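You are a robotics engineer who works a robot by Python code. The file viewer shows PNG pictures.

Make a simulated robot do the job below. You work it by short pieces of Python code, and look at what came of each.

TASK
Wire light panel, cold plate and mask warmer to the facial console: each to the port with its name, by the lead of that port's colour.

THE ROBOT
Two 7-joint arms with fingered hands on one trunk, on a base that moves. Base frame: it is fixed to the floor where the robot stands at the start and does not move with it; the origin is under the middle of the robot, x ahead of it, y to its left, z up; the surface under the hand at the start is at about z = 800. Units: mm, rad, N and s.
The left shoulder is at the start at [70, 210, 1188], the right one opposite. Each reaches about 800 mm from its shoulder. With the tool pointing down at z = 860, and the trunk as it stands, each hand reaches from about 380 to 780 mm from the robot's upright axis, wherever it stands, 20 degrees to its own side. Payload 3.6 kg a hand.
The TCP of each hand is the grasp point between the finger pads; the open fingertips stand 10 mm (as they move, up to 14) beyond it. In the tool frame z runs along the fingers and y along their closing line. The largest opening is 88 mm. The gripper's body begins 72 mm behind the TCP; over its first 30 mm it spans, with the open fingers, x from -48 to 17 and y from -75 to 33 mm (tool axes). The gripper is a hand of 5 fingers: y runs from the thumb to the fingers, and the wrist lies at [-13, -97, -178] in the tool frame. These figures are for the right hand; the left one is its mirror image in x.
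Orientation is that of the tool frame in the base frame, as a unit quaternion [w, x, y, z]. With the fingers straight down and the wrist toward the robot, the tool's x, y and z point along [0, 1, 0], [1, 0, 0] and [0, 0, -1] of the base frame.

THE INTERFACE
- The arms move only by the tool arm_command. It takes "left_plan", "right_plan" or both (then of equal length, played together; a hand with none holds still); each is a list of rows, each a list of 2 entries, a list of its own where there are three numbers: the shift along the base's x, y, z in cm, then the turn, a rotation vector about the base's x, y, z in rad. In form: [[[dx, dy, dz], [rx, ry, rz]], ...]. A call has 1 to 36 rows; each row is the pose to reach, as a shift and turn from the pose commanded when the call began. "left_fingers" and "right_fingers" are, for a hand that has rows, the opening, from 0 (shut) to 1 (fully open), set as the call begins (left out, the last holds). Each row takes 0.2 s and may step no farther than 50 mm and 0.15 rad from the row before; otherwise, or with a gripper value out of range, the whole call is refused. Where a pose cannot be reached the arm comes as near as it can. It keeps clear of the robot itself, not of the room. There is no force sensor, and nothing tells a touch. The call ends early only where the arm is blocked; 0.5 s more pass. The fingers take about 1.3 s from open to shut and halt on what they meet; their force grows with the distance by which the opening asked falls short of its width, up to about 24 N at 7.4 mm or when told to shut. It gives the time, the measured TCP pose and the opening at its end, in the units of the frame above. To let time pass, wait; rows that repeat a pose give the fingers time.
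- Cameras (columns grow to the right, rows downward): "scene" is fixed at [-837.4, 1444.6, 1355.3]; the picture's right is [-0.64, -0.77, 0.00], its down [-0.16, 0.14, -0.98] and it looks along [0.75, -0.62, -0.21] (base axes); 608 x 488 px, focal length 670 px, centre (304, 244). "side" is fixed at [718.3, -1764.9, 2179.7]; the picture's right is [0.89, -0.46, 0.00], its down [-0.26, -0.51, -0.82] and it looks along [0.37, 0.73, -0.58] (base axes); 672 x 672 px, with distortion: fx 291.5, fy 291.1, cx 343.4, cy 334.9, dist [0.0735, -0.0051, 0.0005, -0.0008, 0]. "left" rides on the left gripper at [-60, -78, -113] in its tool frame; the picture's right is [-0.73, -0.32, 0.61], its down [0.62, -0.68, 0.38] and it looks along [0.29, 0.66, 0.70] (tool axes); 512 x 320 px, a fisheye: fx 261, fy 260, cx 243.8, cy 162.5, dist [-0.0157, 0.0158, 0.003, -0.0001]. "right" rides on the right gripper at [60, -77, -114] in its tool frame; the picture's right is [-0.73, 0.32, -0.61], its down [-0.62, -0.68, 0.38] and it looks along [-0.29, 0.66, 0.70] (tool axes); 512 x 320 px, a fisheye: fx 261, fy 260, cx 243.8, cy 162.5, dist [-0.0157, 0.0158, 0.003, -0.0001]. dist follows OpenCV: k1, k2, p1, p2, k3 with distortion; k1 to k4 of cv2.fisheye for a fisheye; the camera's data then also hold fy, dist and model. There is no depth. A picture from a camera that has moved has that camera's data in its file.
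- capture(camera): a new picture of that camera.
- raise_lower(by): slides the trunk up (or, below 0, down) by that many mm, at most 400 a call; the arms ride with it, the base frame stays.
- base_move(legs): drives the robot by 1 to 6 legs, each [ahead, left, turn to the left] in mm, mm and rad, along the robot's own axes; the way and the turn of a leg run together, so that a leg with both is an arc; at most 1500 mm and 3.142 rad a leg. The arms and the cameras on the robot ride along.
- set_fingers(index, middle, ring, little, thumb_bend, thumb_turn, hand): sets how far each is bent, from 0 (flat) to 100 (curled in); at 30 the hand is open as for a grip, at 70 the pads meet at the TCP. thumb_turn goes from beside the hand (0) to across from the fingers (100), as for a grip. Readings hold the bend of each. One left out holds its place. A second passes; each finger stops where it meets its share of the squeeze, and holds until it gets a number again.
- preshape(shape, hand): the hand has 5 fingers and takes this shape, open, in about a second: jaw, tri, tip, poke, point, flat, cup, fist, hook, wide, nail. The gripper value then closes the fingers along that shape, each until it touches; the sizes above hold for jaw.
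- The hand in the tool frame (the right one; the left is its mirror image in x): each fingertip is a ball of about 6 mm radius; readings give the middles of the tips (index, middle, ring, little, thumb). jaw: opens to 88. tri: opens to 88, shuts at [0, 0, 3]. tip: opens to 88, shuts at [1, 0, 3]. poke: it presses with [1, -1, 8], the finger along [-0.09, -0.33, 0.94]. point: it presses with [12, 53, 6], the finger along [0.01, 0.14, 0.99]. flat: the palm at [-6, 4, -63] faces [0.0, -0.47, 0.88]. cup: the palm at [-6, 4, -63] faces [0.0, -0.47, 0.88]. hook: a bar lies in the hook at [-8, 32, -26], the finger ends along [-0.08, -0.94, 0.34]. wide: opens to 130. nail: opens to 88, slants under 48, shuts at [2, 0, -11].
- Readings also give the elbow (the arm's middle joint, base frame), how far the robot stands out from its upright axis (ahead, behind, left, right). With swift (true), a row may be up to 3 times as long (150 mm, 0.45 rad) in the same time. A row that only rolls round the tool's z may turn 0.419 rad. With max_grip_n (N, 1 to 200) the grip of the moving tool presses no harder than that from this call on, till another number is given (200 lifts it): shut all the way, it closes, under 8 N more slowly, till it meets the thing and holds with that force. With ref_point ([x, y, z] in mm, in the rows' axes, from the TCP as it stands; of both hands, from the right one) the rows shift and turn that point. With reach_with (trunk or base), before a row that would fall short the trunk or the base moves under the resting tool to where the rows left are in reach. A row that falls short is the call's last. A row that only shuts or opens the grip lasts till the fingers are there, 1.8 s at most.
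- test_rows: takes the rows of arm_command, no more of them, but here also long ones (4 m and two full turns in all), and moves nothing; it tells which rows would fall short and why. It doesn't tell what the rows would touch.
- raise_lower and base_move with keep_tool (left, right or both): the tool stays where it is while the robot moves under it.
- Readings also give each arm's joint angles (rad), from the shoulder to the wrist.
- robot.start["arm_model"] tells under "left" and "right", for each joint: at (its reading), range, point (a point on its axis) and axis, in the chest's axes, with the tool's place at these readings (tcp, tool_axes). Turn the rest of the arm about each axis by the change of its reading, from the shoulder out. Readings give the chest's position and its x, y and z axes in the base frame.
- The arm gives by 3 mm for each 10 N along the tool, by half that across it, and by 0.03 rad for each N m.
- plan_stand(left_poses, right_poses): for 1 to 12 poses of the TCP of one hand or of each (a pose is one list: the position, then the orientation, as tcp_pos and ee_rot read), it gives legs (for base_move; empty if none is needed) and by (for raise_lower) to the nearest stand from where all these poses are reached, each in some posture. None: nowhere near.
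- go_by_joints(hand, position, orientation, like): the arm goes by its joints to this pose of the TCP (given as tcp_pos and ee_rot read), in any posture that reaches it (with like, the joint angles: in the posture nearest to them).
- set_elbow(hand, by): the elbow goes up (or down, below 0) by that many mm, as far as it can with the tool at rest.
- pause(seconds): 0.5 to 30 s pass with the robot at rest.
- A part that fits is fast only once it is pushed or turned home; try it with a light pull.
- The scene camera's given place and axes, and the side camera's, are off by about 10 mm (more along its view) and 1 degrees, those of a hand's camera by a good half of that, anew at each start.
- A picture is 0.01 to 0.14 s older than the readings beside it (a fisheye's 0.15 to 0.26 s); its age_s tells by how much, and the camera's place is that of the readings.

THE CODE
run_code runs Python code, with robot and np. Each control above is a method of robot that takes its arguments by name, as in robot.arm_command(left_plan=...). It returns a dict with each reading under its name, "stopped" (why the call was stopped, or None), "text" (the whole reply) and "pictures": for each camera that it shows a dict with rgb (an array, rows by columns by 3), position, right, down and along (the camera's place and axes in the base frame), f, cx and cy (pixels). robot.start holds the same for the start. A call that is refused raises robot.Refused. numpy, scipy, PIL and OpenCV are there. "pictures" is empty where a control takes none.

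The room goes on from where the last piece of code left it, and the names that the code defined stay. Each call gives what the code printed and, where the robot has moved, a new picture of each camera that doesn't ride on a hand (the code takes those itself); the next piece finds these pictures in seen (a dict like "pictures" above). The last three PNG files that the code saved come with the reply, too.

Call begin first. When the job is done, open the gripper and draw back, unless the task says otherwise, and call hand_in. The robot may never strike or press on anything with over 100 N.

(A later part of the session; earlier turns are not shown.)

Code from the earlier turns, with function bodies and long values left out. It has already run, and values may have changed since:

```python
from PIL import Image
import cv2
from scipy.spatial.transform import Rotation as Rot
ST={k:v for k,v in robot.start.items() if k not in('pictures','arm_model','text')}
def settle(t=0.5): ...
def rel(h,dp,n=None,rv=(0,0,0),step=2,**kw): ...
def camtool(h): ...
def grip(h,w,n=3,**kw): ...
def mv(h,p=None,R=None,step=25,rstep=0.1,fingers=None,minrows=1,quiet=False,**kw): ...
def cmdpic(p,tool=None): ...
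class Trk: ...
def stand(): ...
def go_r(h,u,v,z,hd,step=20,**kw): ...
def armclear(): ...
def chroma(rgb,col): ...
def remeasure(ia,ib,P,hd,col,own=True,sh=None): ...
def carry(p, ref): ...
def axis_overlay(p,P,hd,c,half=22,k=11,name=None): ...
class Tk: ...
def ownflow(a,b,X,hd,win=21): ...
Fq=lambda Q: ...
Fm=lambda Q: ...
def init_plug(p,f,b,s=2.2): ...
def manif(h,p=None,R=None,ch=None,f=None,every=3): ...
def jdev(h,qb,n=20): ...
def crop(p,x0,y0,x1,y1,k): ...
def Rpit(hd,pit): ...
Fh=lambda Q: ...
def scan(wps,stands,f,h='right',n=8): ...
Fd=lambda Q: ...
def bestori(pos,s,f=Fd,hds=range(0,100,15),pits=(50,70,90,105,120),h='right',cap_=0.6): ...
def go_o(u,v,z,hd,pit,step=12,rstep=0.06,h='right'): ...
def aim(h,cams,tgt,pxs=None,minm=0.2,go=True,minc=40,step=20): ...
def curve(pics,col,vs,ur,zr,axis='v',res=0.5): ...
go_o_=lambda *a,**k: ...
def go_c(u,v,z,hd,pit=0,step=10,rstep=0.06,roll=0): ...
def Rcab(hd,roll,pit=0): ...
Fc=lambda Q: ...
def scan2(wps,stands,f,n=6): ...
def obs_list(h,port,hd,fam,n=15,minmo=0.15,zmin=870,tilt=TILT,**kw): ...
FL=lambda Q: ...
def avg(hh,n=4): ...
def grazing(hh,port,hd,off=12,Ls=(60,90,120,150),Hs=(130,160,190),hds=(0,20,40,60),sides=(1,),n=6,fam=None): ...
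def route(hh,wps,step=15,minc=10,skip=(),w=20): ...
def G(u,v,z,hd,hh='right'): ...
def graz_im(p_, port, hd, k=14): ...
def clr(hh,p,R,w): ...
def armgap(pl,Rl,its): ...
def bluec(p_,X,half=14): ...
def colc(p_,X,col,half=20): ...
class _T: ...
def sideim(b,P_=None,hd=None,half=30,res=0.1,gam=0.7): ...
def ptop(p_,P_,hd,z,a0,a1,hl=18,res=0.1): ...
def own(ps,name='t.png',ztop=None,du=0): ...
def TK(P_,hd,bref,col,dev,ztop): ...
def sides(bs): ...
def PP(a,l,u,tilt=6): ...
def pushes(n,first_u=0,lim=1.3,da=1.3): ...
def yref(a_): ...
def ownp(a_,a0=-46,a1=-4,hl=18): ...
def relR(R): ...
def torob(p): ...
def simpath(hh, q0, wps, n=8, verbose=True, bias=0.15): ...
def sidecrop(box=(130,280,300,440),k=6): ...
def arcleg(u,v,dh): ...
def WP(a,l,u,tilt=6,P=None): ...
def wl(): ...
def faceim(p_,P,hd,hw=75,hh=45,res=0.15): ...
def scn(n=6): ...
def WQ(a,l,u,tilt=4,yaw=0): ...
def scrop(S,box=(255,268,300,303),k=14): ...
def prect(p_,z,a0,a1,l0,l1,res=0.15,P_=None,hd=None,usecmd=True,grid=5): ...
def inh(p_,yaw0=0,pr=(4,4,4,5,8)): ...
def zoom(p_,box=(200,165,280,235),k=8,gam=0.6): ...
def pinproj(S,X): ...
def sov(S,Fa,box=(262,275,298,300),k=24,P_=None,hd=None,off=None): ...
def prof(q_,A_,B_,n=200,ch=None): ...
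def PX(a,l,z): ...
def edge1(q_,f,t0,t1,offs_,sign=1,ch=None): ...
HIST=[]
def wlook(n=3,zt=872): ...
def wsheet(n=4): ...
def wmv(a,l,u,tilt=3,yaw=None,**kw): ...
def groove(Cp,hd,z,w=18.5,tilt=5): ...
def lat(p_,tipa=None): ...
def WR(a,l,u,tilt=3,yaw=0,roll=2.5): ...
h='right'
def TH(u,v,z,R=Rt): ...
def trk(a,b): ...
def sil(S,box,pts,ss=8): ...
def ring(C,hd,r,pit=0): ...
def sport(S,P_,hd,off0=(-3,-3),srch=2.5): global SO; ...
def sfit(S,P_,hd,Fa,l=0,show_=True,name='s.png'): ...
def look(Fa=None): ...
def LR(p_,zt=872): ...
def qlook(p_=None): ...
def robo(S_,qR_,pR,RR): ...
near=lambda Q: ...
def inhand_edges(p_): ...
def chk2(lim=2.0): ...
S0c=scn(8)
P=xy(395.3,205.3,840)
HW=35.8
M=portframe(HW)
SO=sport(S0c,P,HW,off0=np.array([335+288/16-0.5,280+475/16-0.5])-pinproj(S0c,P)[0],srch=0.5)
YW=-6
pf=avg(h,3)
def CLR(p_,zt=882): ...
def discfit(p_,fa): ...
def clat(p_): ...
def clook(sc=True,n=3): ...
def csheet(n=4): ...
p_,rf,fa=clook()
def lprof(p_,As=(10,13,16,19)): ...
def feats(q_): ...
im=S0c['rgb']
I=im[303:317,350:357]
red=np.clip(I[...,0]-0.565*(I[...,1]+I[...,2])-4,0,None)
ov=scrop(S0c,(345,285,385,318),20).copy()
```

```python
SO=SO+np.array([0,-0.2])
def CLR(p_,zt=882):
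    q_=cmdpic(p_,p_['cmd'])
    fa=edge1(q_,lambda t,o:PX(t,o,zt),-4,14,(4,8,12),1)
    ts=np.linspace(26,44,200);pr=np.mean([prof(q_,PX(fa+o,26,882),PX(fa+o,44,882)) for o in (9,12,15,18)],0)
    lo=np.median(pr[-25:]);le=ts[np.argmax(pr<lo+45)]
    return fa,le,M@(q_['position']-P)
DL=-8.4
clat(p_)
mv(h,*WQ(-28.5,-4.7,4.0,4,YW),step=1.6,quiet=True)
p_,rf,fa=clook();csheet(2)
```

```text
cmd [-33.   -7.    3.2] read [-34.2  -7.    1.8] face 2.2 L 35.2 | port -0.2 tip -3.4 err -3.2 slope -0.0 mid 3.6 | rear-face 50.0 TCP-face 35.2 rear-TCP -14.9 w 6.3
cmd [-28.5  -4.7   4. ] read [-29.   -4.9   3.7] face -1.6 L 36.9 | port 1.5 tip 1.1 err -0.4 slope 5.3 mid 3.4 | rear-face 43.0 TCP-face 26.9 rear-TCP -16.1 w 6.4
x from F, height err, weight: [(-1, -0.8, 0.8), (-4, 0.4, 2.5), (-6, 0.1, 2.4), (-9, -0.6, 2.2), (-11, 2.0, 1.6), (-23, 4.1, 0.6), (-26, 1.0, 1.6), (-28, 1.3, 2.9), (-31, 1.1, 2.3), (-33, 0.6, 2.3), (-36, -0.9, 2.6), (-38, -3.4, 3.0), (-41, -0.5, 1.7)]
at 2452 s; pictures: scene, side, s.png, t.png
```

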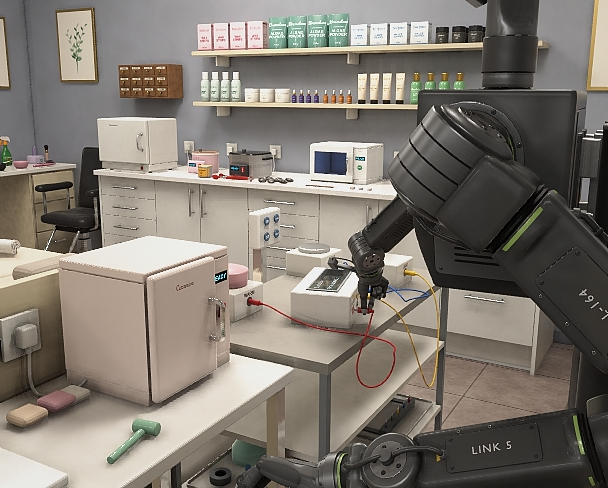

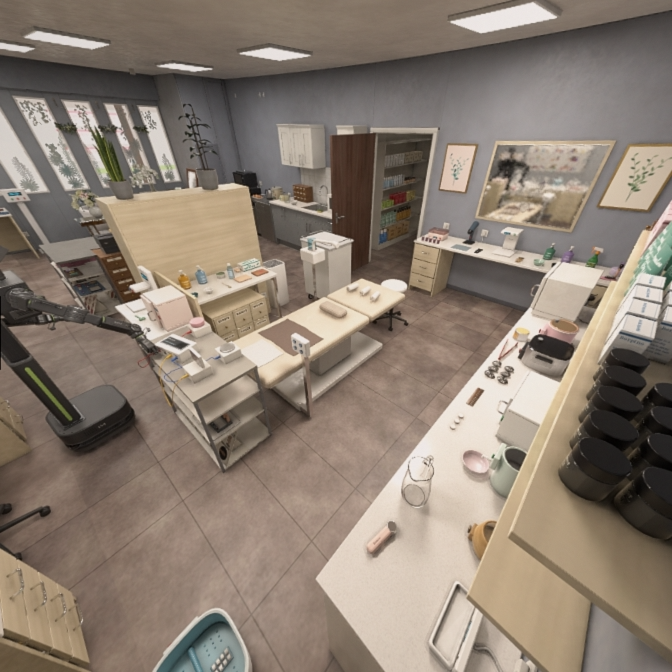

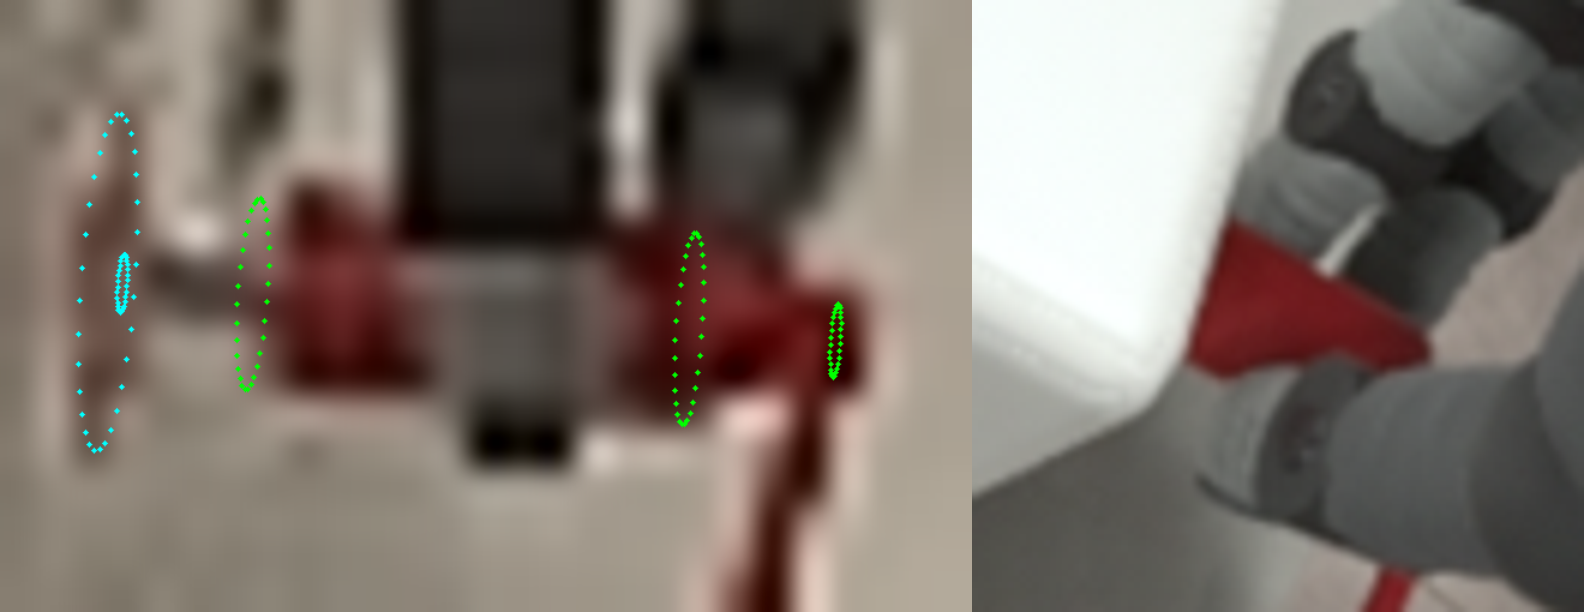

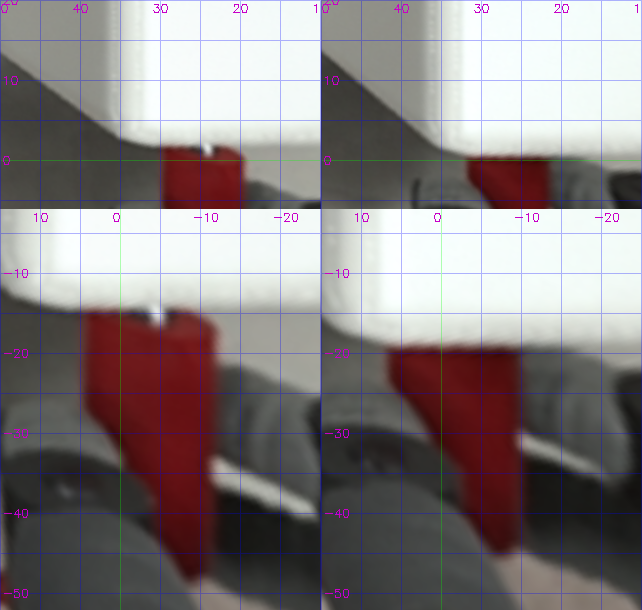

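```python
def CLR(p_,zt=882):
    q_=cmdpic(p_,p_['cmd'])
    ts=np.linspace(-6,14,200);pr=np.mean([prof(q_,PX(-6,o,882),PX(14,o,882)) for o in (22,24,26,28)],0)
    hi=np.median(pr[-40:]);k=np.argmax(pr>hi-90);fa=ts[k]
    ts=np.linspace(26,44,200);pr=np.mean([prof(q_,PX(fa+o,26,882),PX(fa+o,44,882)) for o in (13,16,19,22)],0)
    lo=np.median(pr[-25:]);le=ts[np.argmax(pr<lo+45)]
    return fa,le,M@(q_['position']-P)
DL=-8.0
for q in HIST[-2:]:clat(q)
for a_ in (-27,-25.5,-24):
    mv(h,*WQ(a_,-4.1,3.8,4,YW),step=1.6,quiet=True);p_,rf,fa=clook()
csheet(4)
```

```text
cmd [-33.   -7.    3.2] read [-34.2  -7.    1.8] face 1.9 L 35.2 | port 0.5 tip -3.4 err -3.8 slope -0.0 mid 3.6 | rear-face 49.8 TCP-face 34.9 rear-TCP -14.9 w 6.3
cmd [-28.5  -4.7   4. ] read [-29.   -4.9   3.7] face 0.8 L 35.7 | port 0.1 tip -0.1 err -0.2 slope 3.0 mid 3.3 | rear-face 45.6 TCP-face 29.3 rear-TCP -16.2 w 6.4
cmd [-27.   -4.1   3.8] read [-28.3  -4.6   4.2] face 1.8 L 35.5 | port -0.6 tip 0.7 err 1.3 slope 2.9 mid 3.5 | rear-face 45.1 TCP-face 28.8 rear-TCP -16.2 w 6.4
x from F, height err, weight: [(1, -0.5, 2.1), (-2, -0.1, 2.6), (-4, -0.5, 2.5), (-7, -0.3, 2.2), (-9, 2.6, 0.7), (-21, 1.3, 0.9), (-24, 0.4, 2.5), (-26, 0.4, 2.8), (-29, 0.5, 2.1), (-31, 0.1, 2.1), (-34, -3.3, 3.2), (-36, -1.8, 2.1)]
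cmd [-25.5  -4.1   3.8] read [-27.3  -3.9   4.3] face 1.6 L 35.3 | port -0.9 tip 1.5 err 2.5 slope 4.6 mid 3.5 | rear-face 42.5 TCP-face 27.1 rear-TCP -15.4 w 6.4
x from F, height err, weight: [(1, -0.7, 0.9), (-2, 0.1, 2.4), (-4, -0.2, 2.4), (-7, -0.7, 2.3), (-9, 1.7, 1.3), (-24, 0.4, 1.9), (-26, 1.1, 2.7), (-29, 0.8, 2.1), (-31, 0.8, 1.8), (-34, -1.1, 2.4), (-36, -3.8, 2.8), (-39, -0.5, 1.6)]
cmd [-24.   -4.1   3.8] read [-25.7  -4.5   4.7] face 2.4 L 35.5 | port -0.6 tip 0.7 err 1.4 slope 3.7 mid 3.1 | rear-face 42.3 TCP-face 26.4 rear-TCP -15.9 w 6.4
x from F, height err, weight: [(1, -0.0, 2.0), (-2, 0.6, 2.4), (-4, 0.4, 2.2), (-7, 0.5, 2.2), (-9, 2.7, 0.6), (-22, 1.0, 1.2), (-24, 0.7, 2.4), (-27, 1.0, 2.6), (-29, 1.0, 2.4), (-32, 2.0, 1.8), (-34, -2.0, 2.7), (-36, -2.2, 2.3), (-39, 0.9, 0.9)]
at 2454 s; pictures: scene, side, s.png, t.png
```

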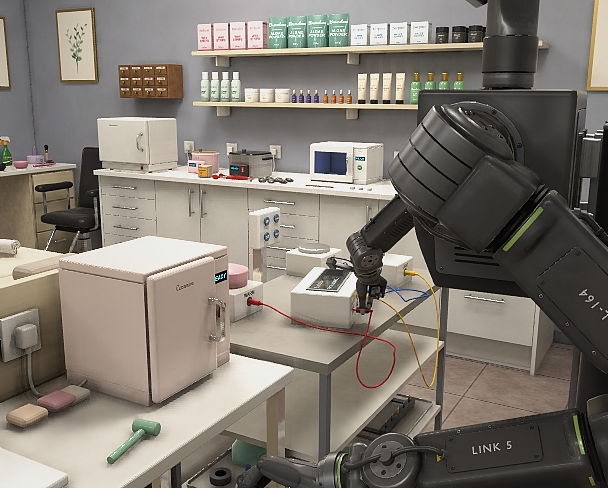

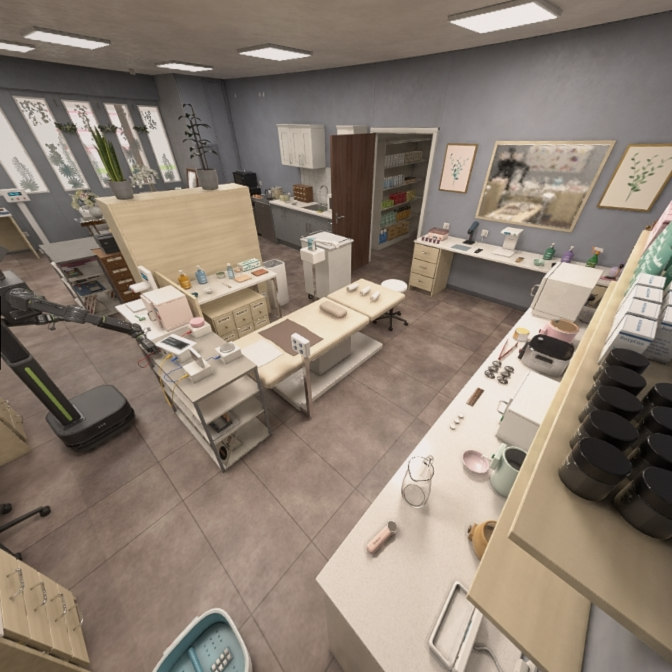

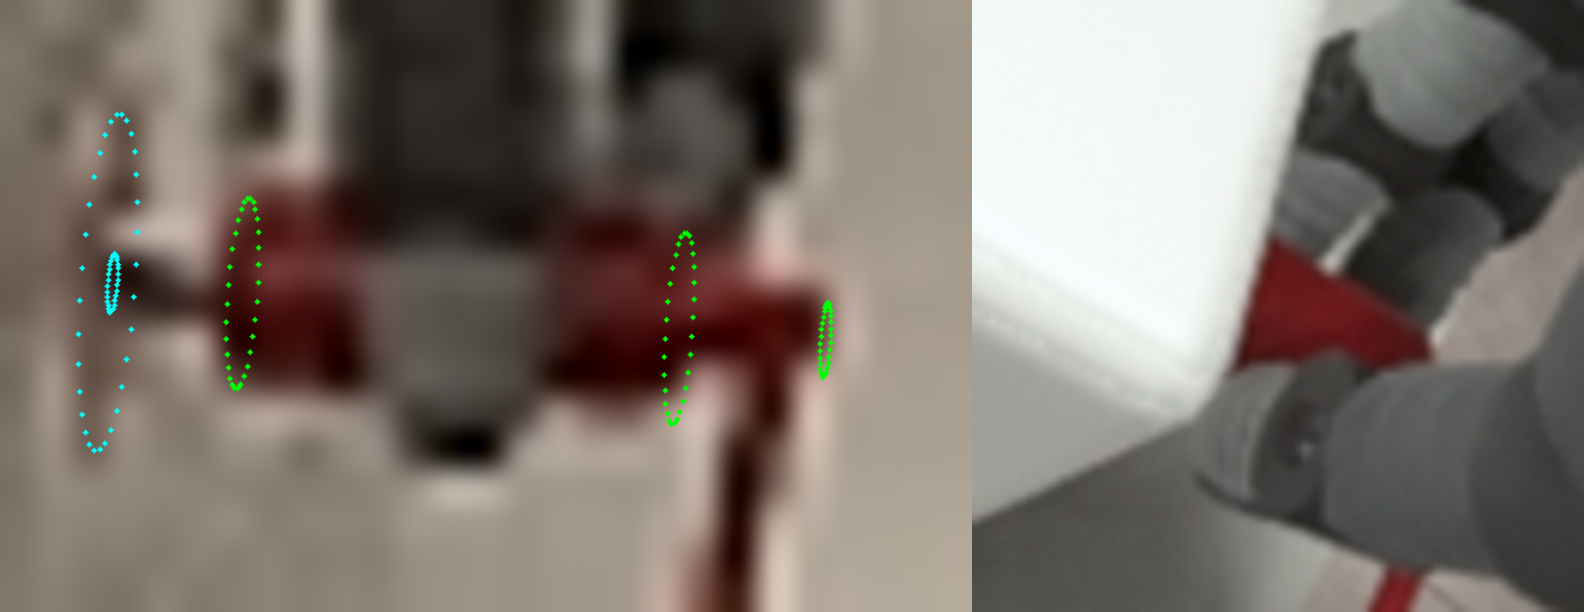

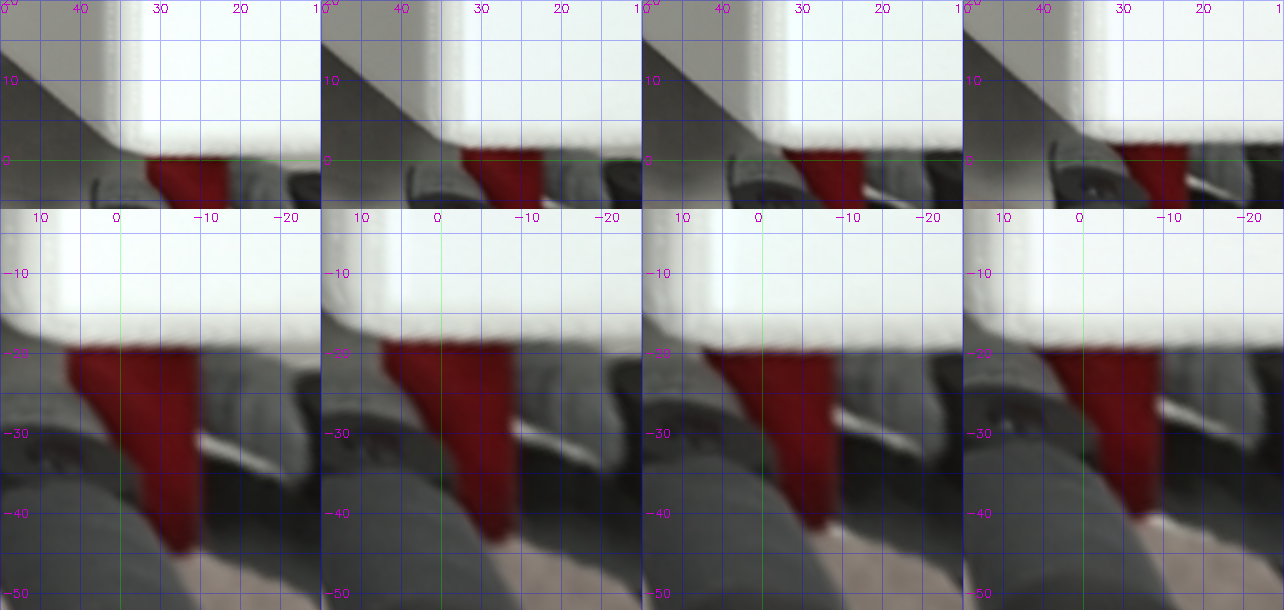

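```python
for a_ in (-22.5,-21):
    mv(h,*WQ(a_,-4.2,3.1,4,YW),step=1.6,quiet=True);p_,rf,fa=clook()
csheet(4)
```

```text
cmd [-22.5  -4.2   3.1] read [-24.7  -4.1   3.2] face 2.8 L 36.5 | port 0.7 tip 2.4 err 1.7 slope 5.7 mid 4.0 | rear-face 40.8 TCP-face 25.3 rear-TCP -15.5 w 6.4
x from F, height err, weight: [(-1, 0.4, 2.3), (-3, 0.5, 2.3), (-6, -0.5, 2.2), (-8, 0.5, 2.0), (-23, 0.4, 1.2), (-26, 0.9, 2.5), (-28, 1.3, 2.6), (-31, 1.1, 1.8), (-33, 1.8, 1.9), (-35, -3.7, 2.4), (-38, -1.7, 2.0)]
cmd [-21.   -4.2   3.1] read [-21.9  -4.4   3.1] face 3.3 L 35.9 | port -0.1 tip 4.6 err 4.8 slope 9.7 mid 4.4 | rear-face 39.8 TCP-face 24.3 rear-TCP -15.4 w 6.4
x from F, height err, weight: [(1, -1.3, 0.9), (-2, 0.3, 2.4), (-4, -0.6, 2.3), (-7, -0.7, 2.1), (-9, 1.2, 0.8), (-22, 1.2, 0.6), (-24, -0.5, 2.2), (-27, -0.6, 2.7), (-29, -0.1, 2.5), (-32, 0.1, 2.1), (-34, -0.5, 2.1), (-37, -4.5, 2.8), (-39, -1.9, 1.5)]
at 2455 s; pictures: scene, side, s.png, t.png
```

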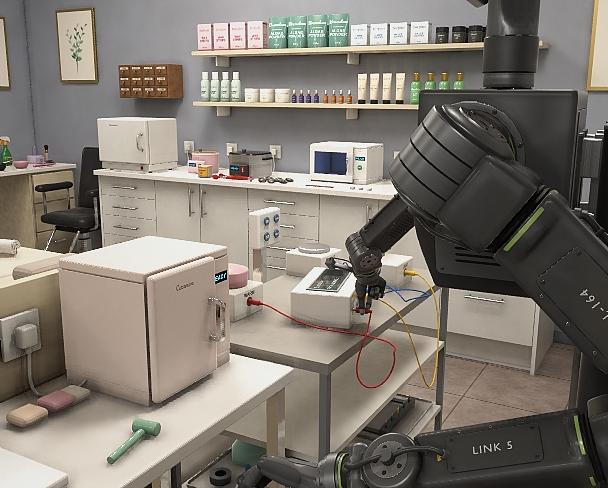

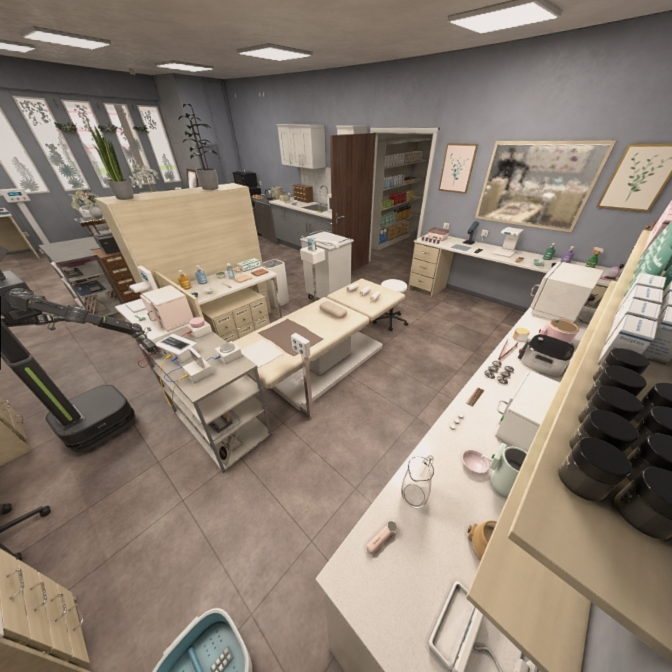

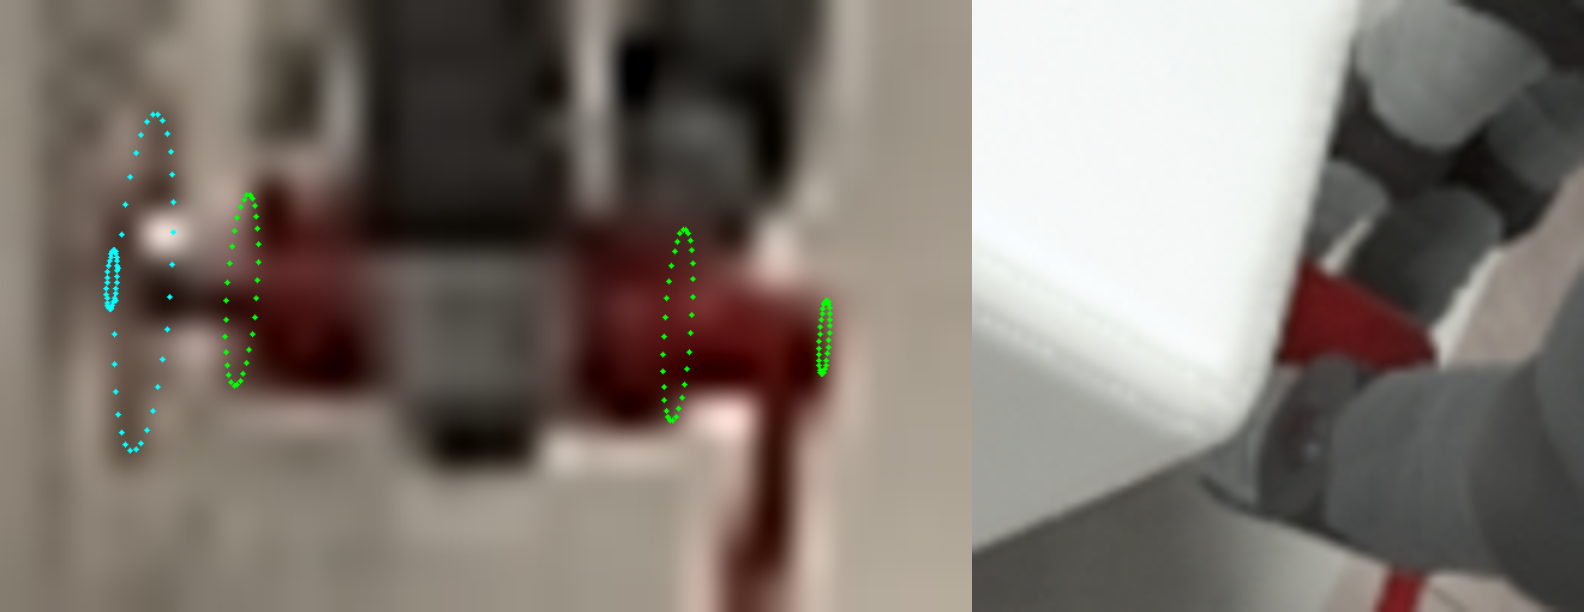

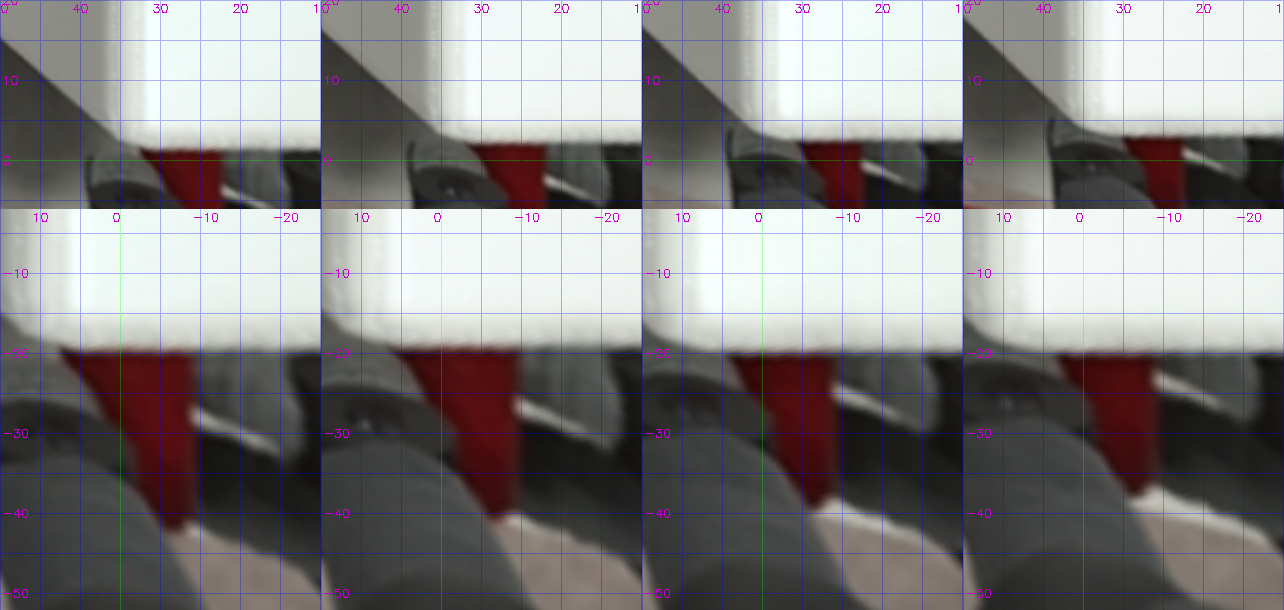

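```python
mv(h,*WQ(-19.6,-3.9,3.0,4,YW),step=1.6,quiet=True);p_,rf,fa=clook(sc=False)
mv(h,*WQ(-21.6,-3.6,3.0,4,YW),step=1.6,quiet=True)
grip(h,20,n=3);p_,rf,fa=clook();csheet(3)
```

```text
cmd [-19.6  -3.9   3. ] read [-22.2  -4.8   2.1] face 2.6 L 35.8 | port -0.7 tip 4.6 err 5.3 slope 9.2 mid 4.3 | rear-face 37.7 TCP-face 22.2 rear-TCP -15.4 w 6.4
grip 17.7 [61.0, 61.0, 95.0, 97.0, 62.0, 100.0] [7.9, 16.2, 3.9] [-7.6, 15.4, 4.5] [-0.4, -16.9, 1.8]
cmd [-21.6  -3.6   3. ] read [-21.1  -3.2   2.1] face -0.5 L 34.3 | port -3.2 tip -3.8 err -0.6 slope -8.0 mid 3.5 | rear-face 38.7 TCP-face 21.1 rear-TCP -17.6 w 17.7
x from F, height err, weight: [(0, -1.4, 1.7), (-3, -1.3, 1.7), (-5, 0.3, 0.9), (-20, -1.8, 1.3), (-23, -1.7, 2.8), (-25, -0.9, 3.0), (-28, -1.2, 2.8), (-30, -1.1, 2.4), (-33, -1.5, 2.3), (-35, -4.5, 1.9), (-38, -5.8, 2.5)]
at 2458 s; pictures: scene, side, s.png, t.png
```

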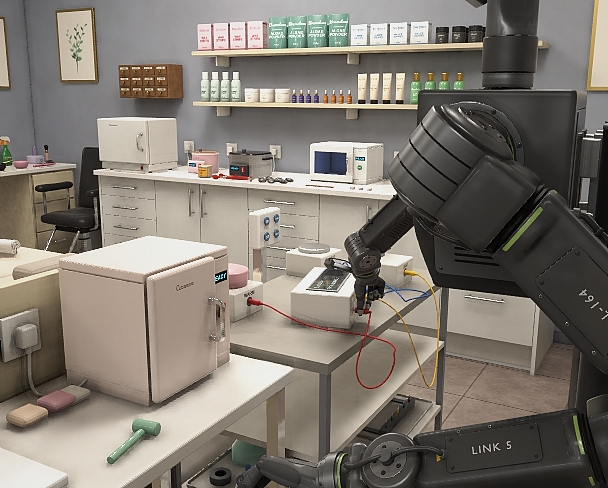

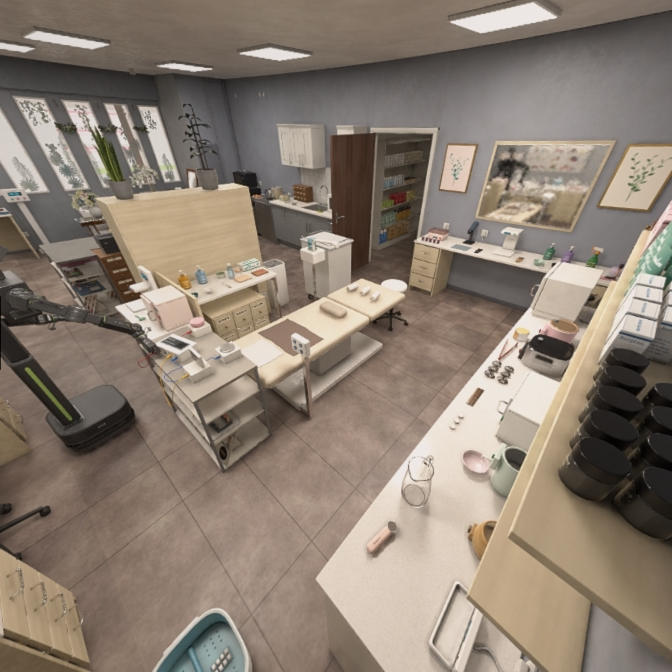

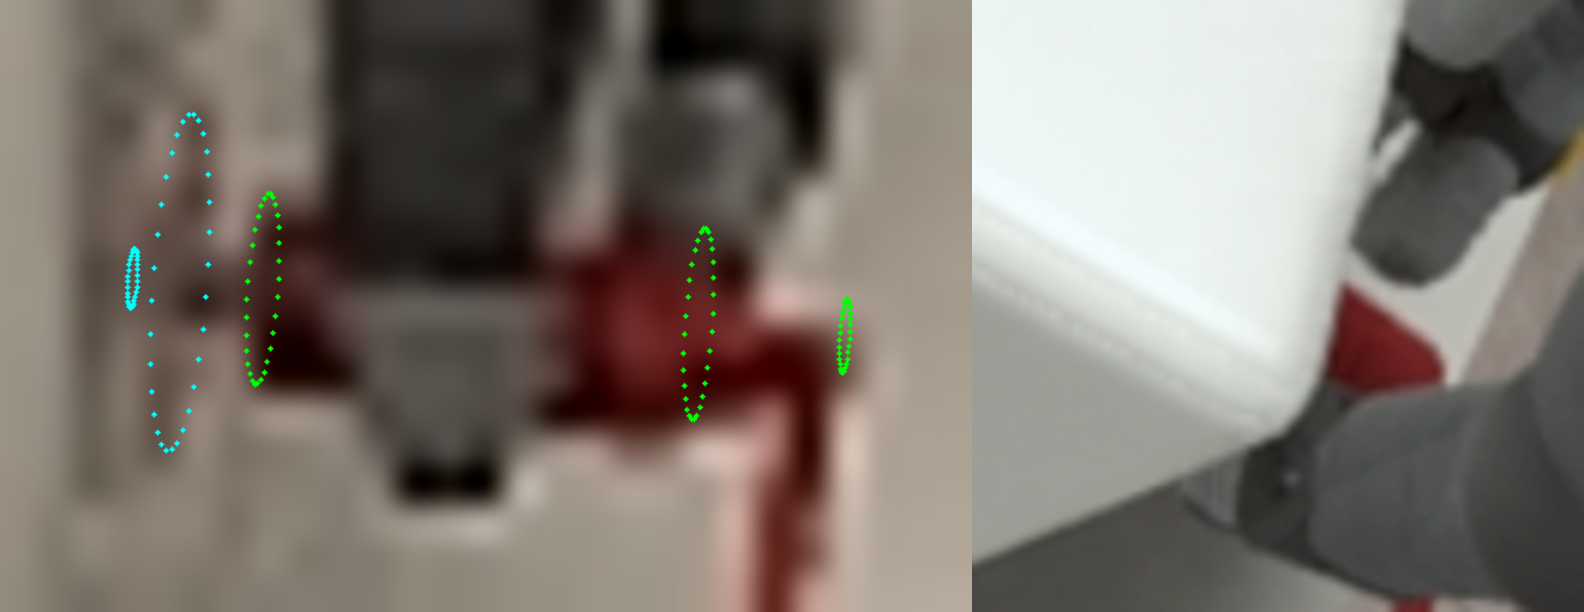

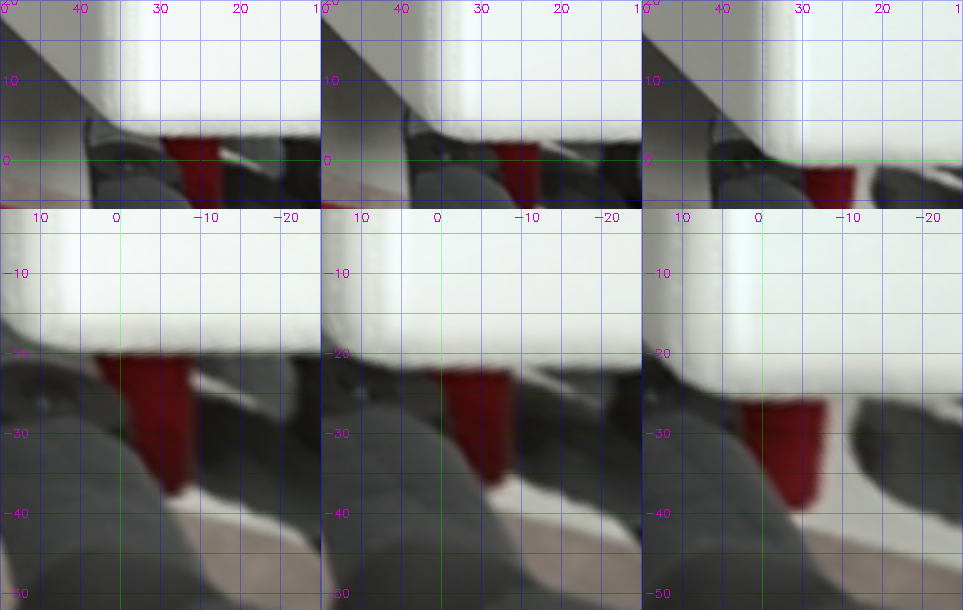

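```python
mv(h,*WQ(-22.5,-1.8,0.3,6,-1),step=1.5,quiet=True);settle();clook(sc=False)
grip(h,0,n=6,max_grip_n=14);clook(sc=False)
rel(h,[0,0,0],n=2,max_grip_n=19);p_,rf,fa=clook()
csheet(3)
```

```text
cmd [-22.5  -1.8   0.3] read [-23.6  -0.8  -0.1] face 0.9 L 35.2 | port -6.5 tip -0.8 err 5.7 slope -2.7 mid 2.3 | rear-face 38.4 TCP-face 23.4 rear-TCP -15.0 w 17.7
grip 8.3 [66.0, 67.0, 99.0, 100.0, 67.0, 100.0] [8.5, 10.0, 2.8] [-7.7, 10.3, 3.4] [0.6, -8.9, 2.1]
cmd [-22.5  -1.8   0.3] read [-22.7  -1.5   1. ] face 0.5 L 34.7 | port -7.4 tip -1.7 err 5.6 slope 2.2 mid -0.9 | rear-face 39.4 TCP-face 23.0 rear-TCP -16.4 w 8.3
cmd [-22.5  -1.8   0.3] read [-23.   -1.7   1. ] face 0.7 L 34.6 | port -7.5 tip -2.2 err 5.4 slope 1.7 mid -1.1 | rear-face 39.5 TCP-face 23.2 rear-TCP -16.3 w 7.0
x from F, height err, weight: [(0, -0.4, 2.1), (-2, 0.7, 2.6), (-5, 0.3, 2.5), (-7, -0.6, 2.2), (-10, 2.6, 1.2), (-24, 0.1, 1.7), (-27, 0.4, 2.5), (-29, 0.9, 2.3), (-32, 1.1, 2.0), (-34, -1.7, 1.8), (-37, -4.3, 3.1), (-39, -0.6, 0.7)]
at 2462 s; pictures: scene, side, s.png, t.png
```

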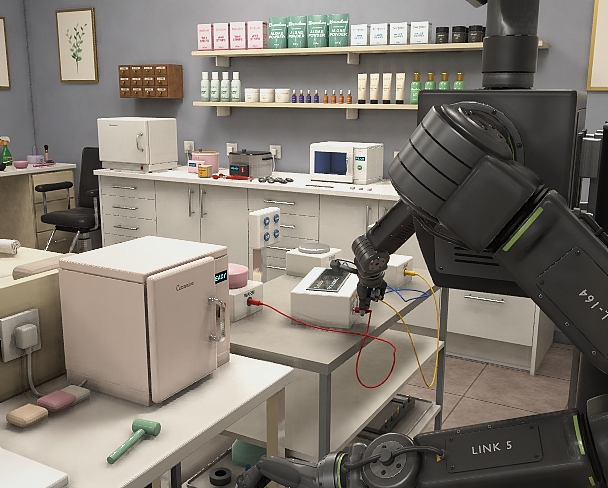

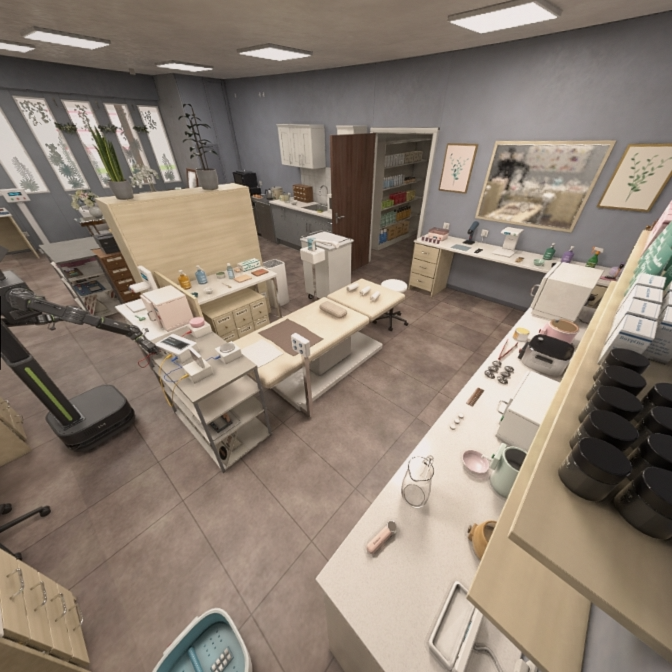

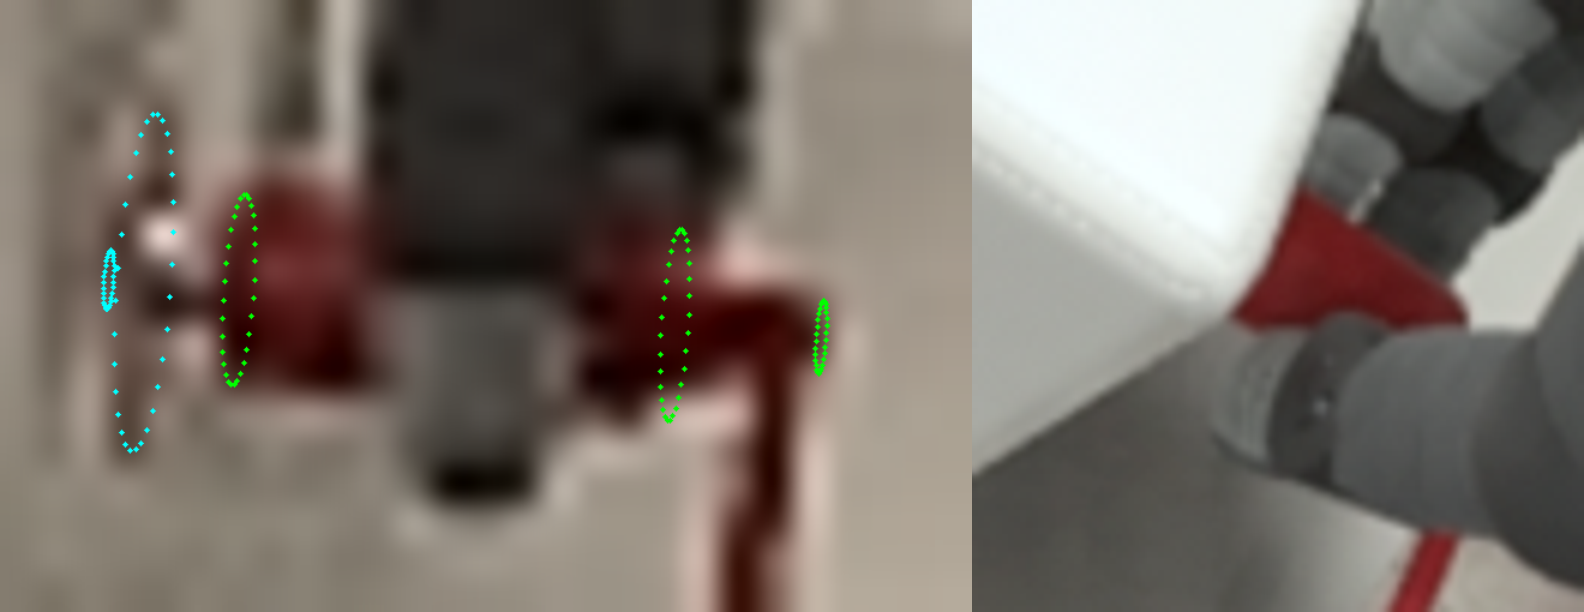

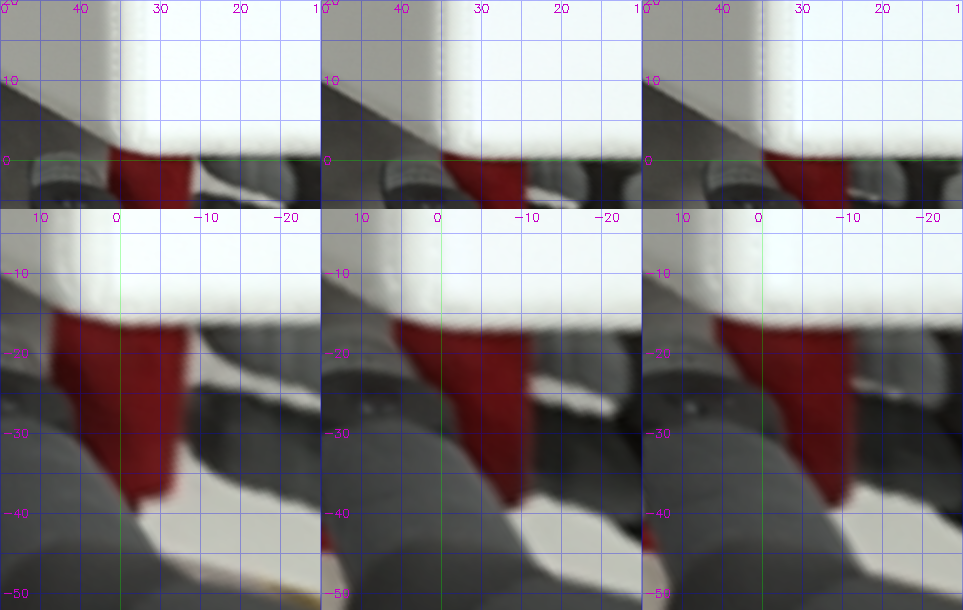

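```python
for a_ in (-21.2,-19.9,-18.6,-17.3,-16,-14.7):
    mv(h,*WQ(a_,-0.9,0.1,6,-1),step=1.3,quiet=True);p_,rf,fa=clook(sc=False,n=2)
    if rf<35.3:break
p_,rf,fa=clook();csheet(4)
```

```text
cmd [-21.2  -0.9   0.1] read [-22.8  -1.3   0.7] face 1.7 L 35.5 | port -6.7 tip -1.1 err 5.7 slope 2.2 mid -1.2 | rear-face 39.2 TCP-face 22.9 rear-TCP -16.2 w 6.8
cmd [-19.9  -0.9   0.1] read [-22.4  -1.5   0.5] face 2.8 L 35.0 | port -7.6 tip -2.5 err 5.1 slope 0.1 mid -1.7 | rear-face 38.8 TCP-face 22.7 rear-TCP -16.0 w 6.8
cmd [-18.6  -0.9   0.1] read [-21.5  -1.2  -0.7] face 3.5 L 35.4 | port -6.9 tip -1.2 err 5.6 slope 2.3 mid -1.4 | rear-face 38.5 TCP-face 22.1 rear-TCP -16.4 w 7.0
cmd [-17.3  -0.9   0.1] read [-21.3  -2.8  -1.2] face 4.2 L 36.0 | port -5.8 tip -0.1 err 5.7 slope 4.1 mid -1.1 | rear-face 38.3 TCP-face 21.5 rear-TCP -16.9 w 6.4
cmd [-16.   -0.9   0.1] read [-20.7  -2.1  -0.7] face 5.0 L 36.6 | port -4.9 tip -1.2 err 3.8 slope 2.0 mid -1.2 | rear-face 38.0 TCP-face 21.0 rear-TCP -17.0 w 6.4
cmd [-14.7  -0.9   0.1] read [-18.6  -0.9  -0.9] face 3.8 L 35.1 | port -7.3 tip -1.2 err 6.1 slope -0.0 mid -0.3 | rear-face 34.5 TCP-face 18.5 rear-TCP -15.9 w 7.2
cmd [-14.7  -0.9   0.1] read [-18.6  -0.9  -0.9] face 3.7 L 34.5 | port -8.3 tip 2.9 err 11.2 slope 8.4 mid -0.1 | rear-face 37.0 TCP-face 18.4 rear-TCP -18.6 w 7.2
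x from F, height err, weight: [(3, 1.4, 0.8), (0, -0.4, 1.5), (-2, 0.5, 2.2), (-5, 0.1, 2.2), (-7, -0.7, 1.7), (-10, 2.5, 0.6), (-22, 0.6, 1.0), (-24, -0.7, 2.3), (-27, -0.2, 2.4), (-29, 0.3, 2.6), (-32, 0.8, 1.9), (-34, 0.4, 1.6), (-37, -4.3, 3.0), (-39, -1.0, 1.4)]
at 2466 s; pictures: scene, side, s.png, t.png
```

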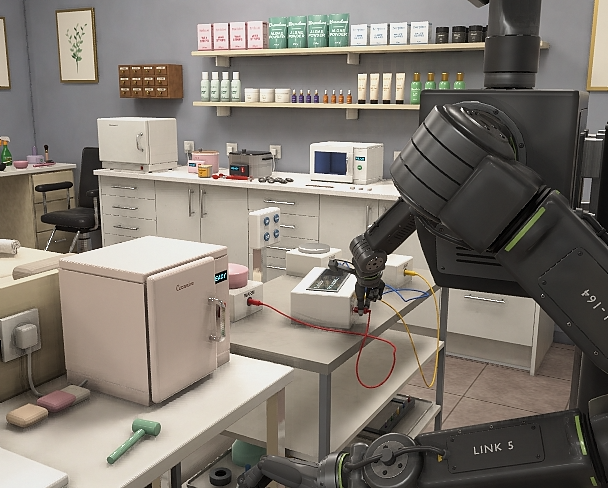

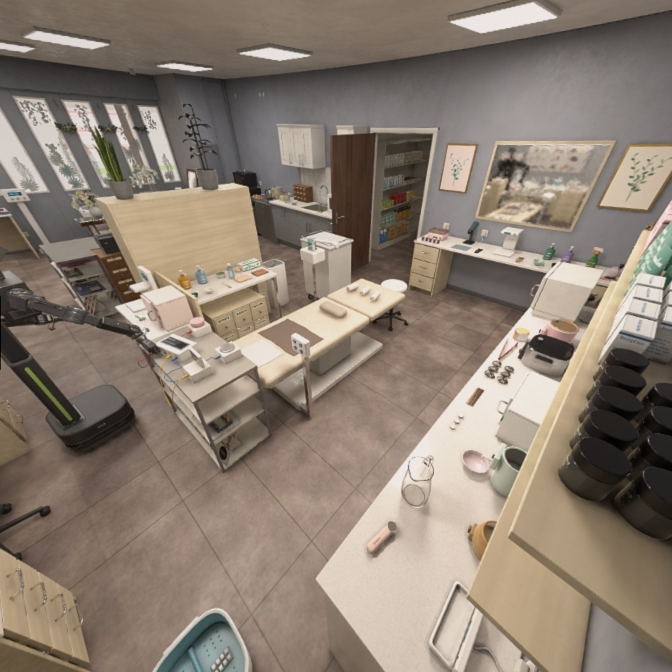

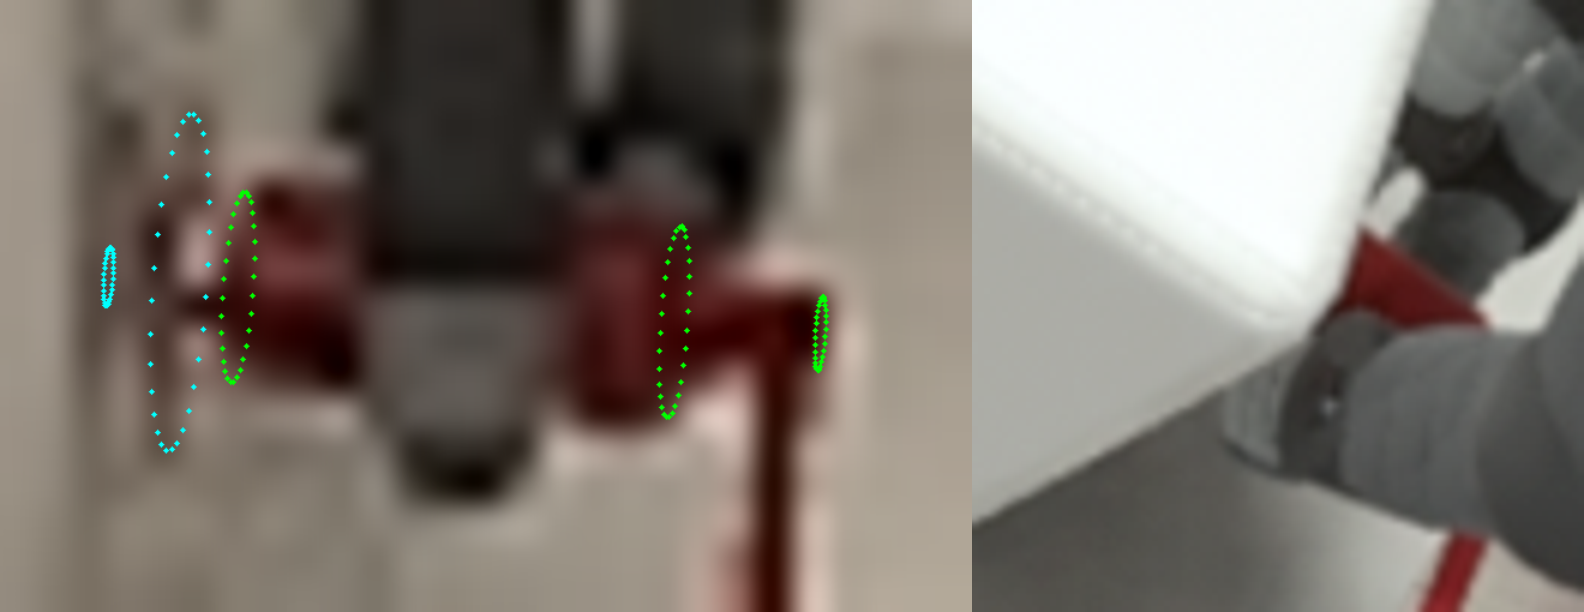

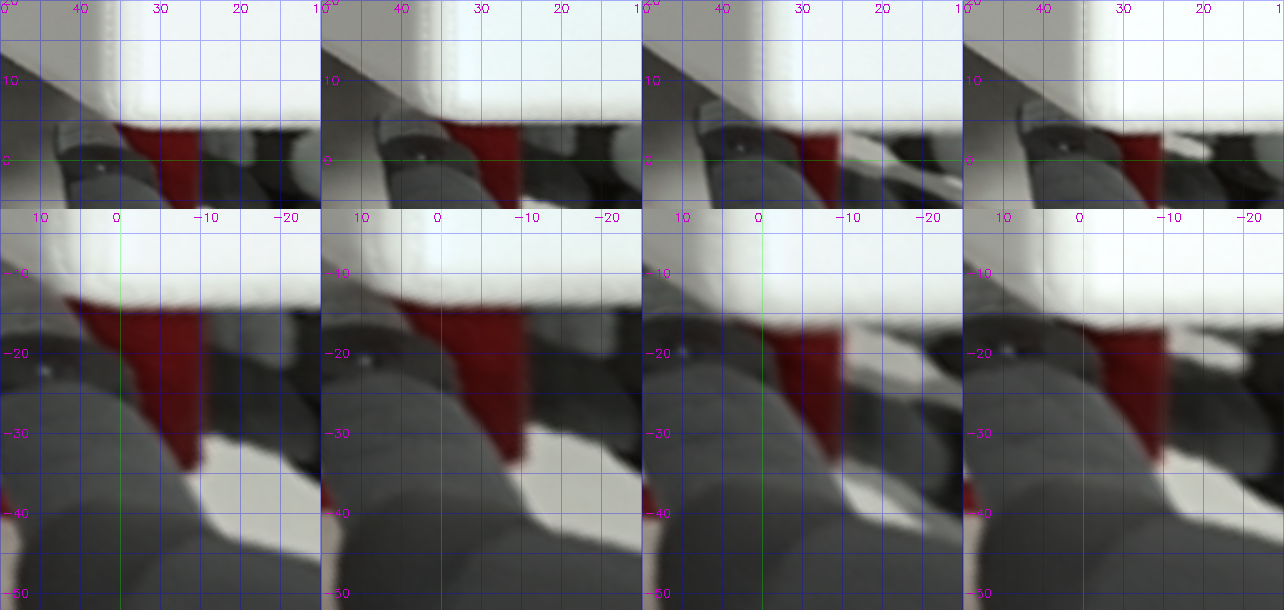

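```python
print(np.array(ST['right_fingertips'])[[0,1,4]].tolist())
ov=[]
for a_ in (-13.4,-12.1):
    mv(h,*WQ(a_,-0.9,0.1,6,-1),step=1.3,quiet=True);p_,rf,fa=clook();ov.append(scrop(p_['S'],(347,301,374,319),26));print(np.array(ST['right_fingertips'])[[0,1,4]].tolist())
    if rf<35:break
Image.fromarray(np.hstack([scrop(HIST[-len(ov)-1]['S'],(347,301,374,319),26)]+ov)).resize((1600,int(1600/(len(ov)+1)*18/27))).save('a.png');csheet(3)
```

```text
[[5.8, 9.7, 3.1], [-12.4, 8.3, 3.2], [-1.7, -10.4, 2.7]]
cmd [-13.4  -0.9   0.1] read [-17.7  -1.5  -0.3] face 4.2 L 35.7 | port -6.4 tip 2.0 err 8.4 slope 8.0 mid -0.8 | rear-face 35.2 TCP-face 17.6 rear-TCP -17.7 w 5.8
x from F, height err, weight: [(1, 0.7, 1.8), (-1, 0.8, 2.4), (-4, 0.6, 2.4), (-6, 0.3, 1.7), (-9, 1.7, 0.7), (-21, 1.3, 0.6), (-24, -1.0, 2.1), (-26, -0.1, 2.7), (-29, 1.1, 2.1), (-31, 1.7, 1.9), (-34, -0.5, 1.5), (-36, -4.4, 3.1), (-39, -2.7, 2.0)]
[[8.3, 10.0, 2.5], [-6.3, 8.1, 2.2], [-0.1, -11.0, 2.3]]
!! None err 5.2 {}
cmd [-12.1  -0.9   0.1] read [-17.3  -1.3   0.1] face 4.6 L 36.4 | port -5.2 tip 17.2 err 22.5 slope 32.3 mid 1.7 | rear-face 35.2 TCP-face 16.7 rear-TCP -18.6 w 5.9
x from F, height err, weight: [(1, 1.1, 2.5), (-1, 0.9, 2.1), (-4, 0.8, 2.0), (-6, 0.5, 1.4), (-21, 1.6, 1.1), (-24, 2.3, 2.3), (-26, 3.5, 2.5), (-29, 4.5, 2.4), (-31, 3.5, 1.6), (-34, 2.2, 1.8), (-36, -2.6, 3.7), (-39, 0.7, 0.8)]
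[[8.3, 10.0, 2.5], [-4.9, 9.0, 2.7], [-0.2, -9.2, 1.8]]
at 2468 s; pictures: scene, side, s.png, a.png, t.png
```

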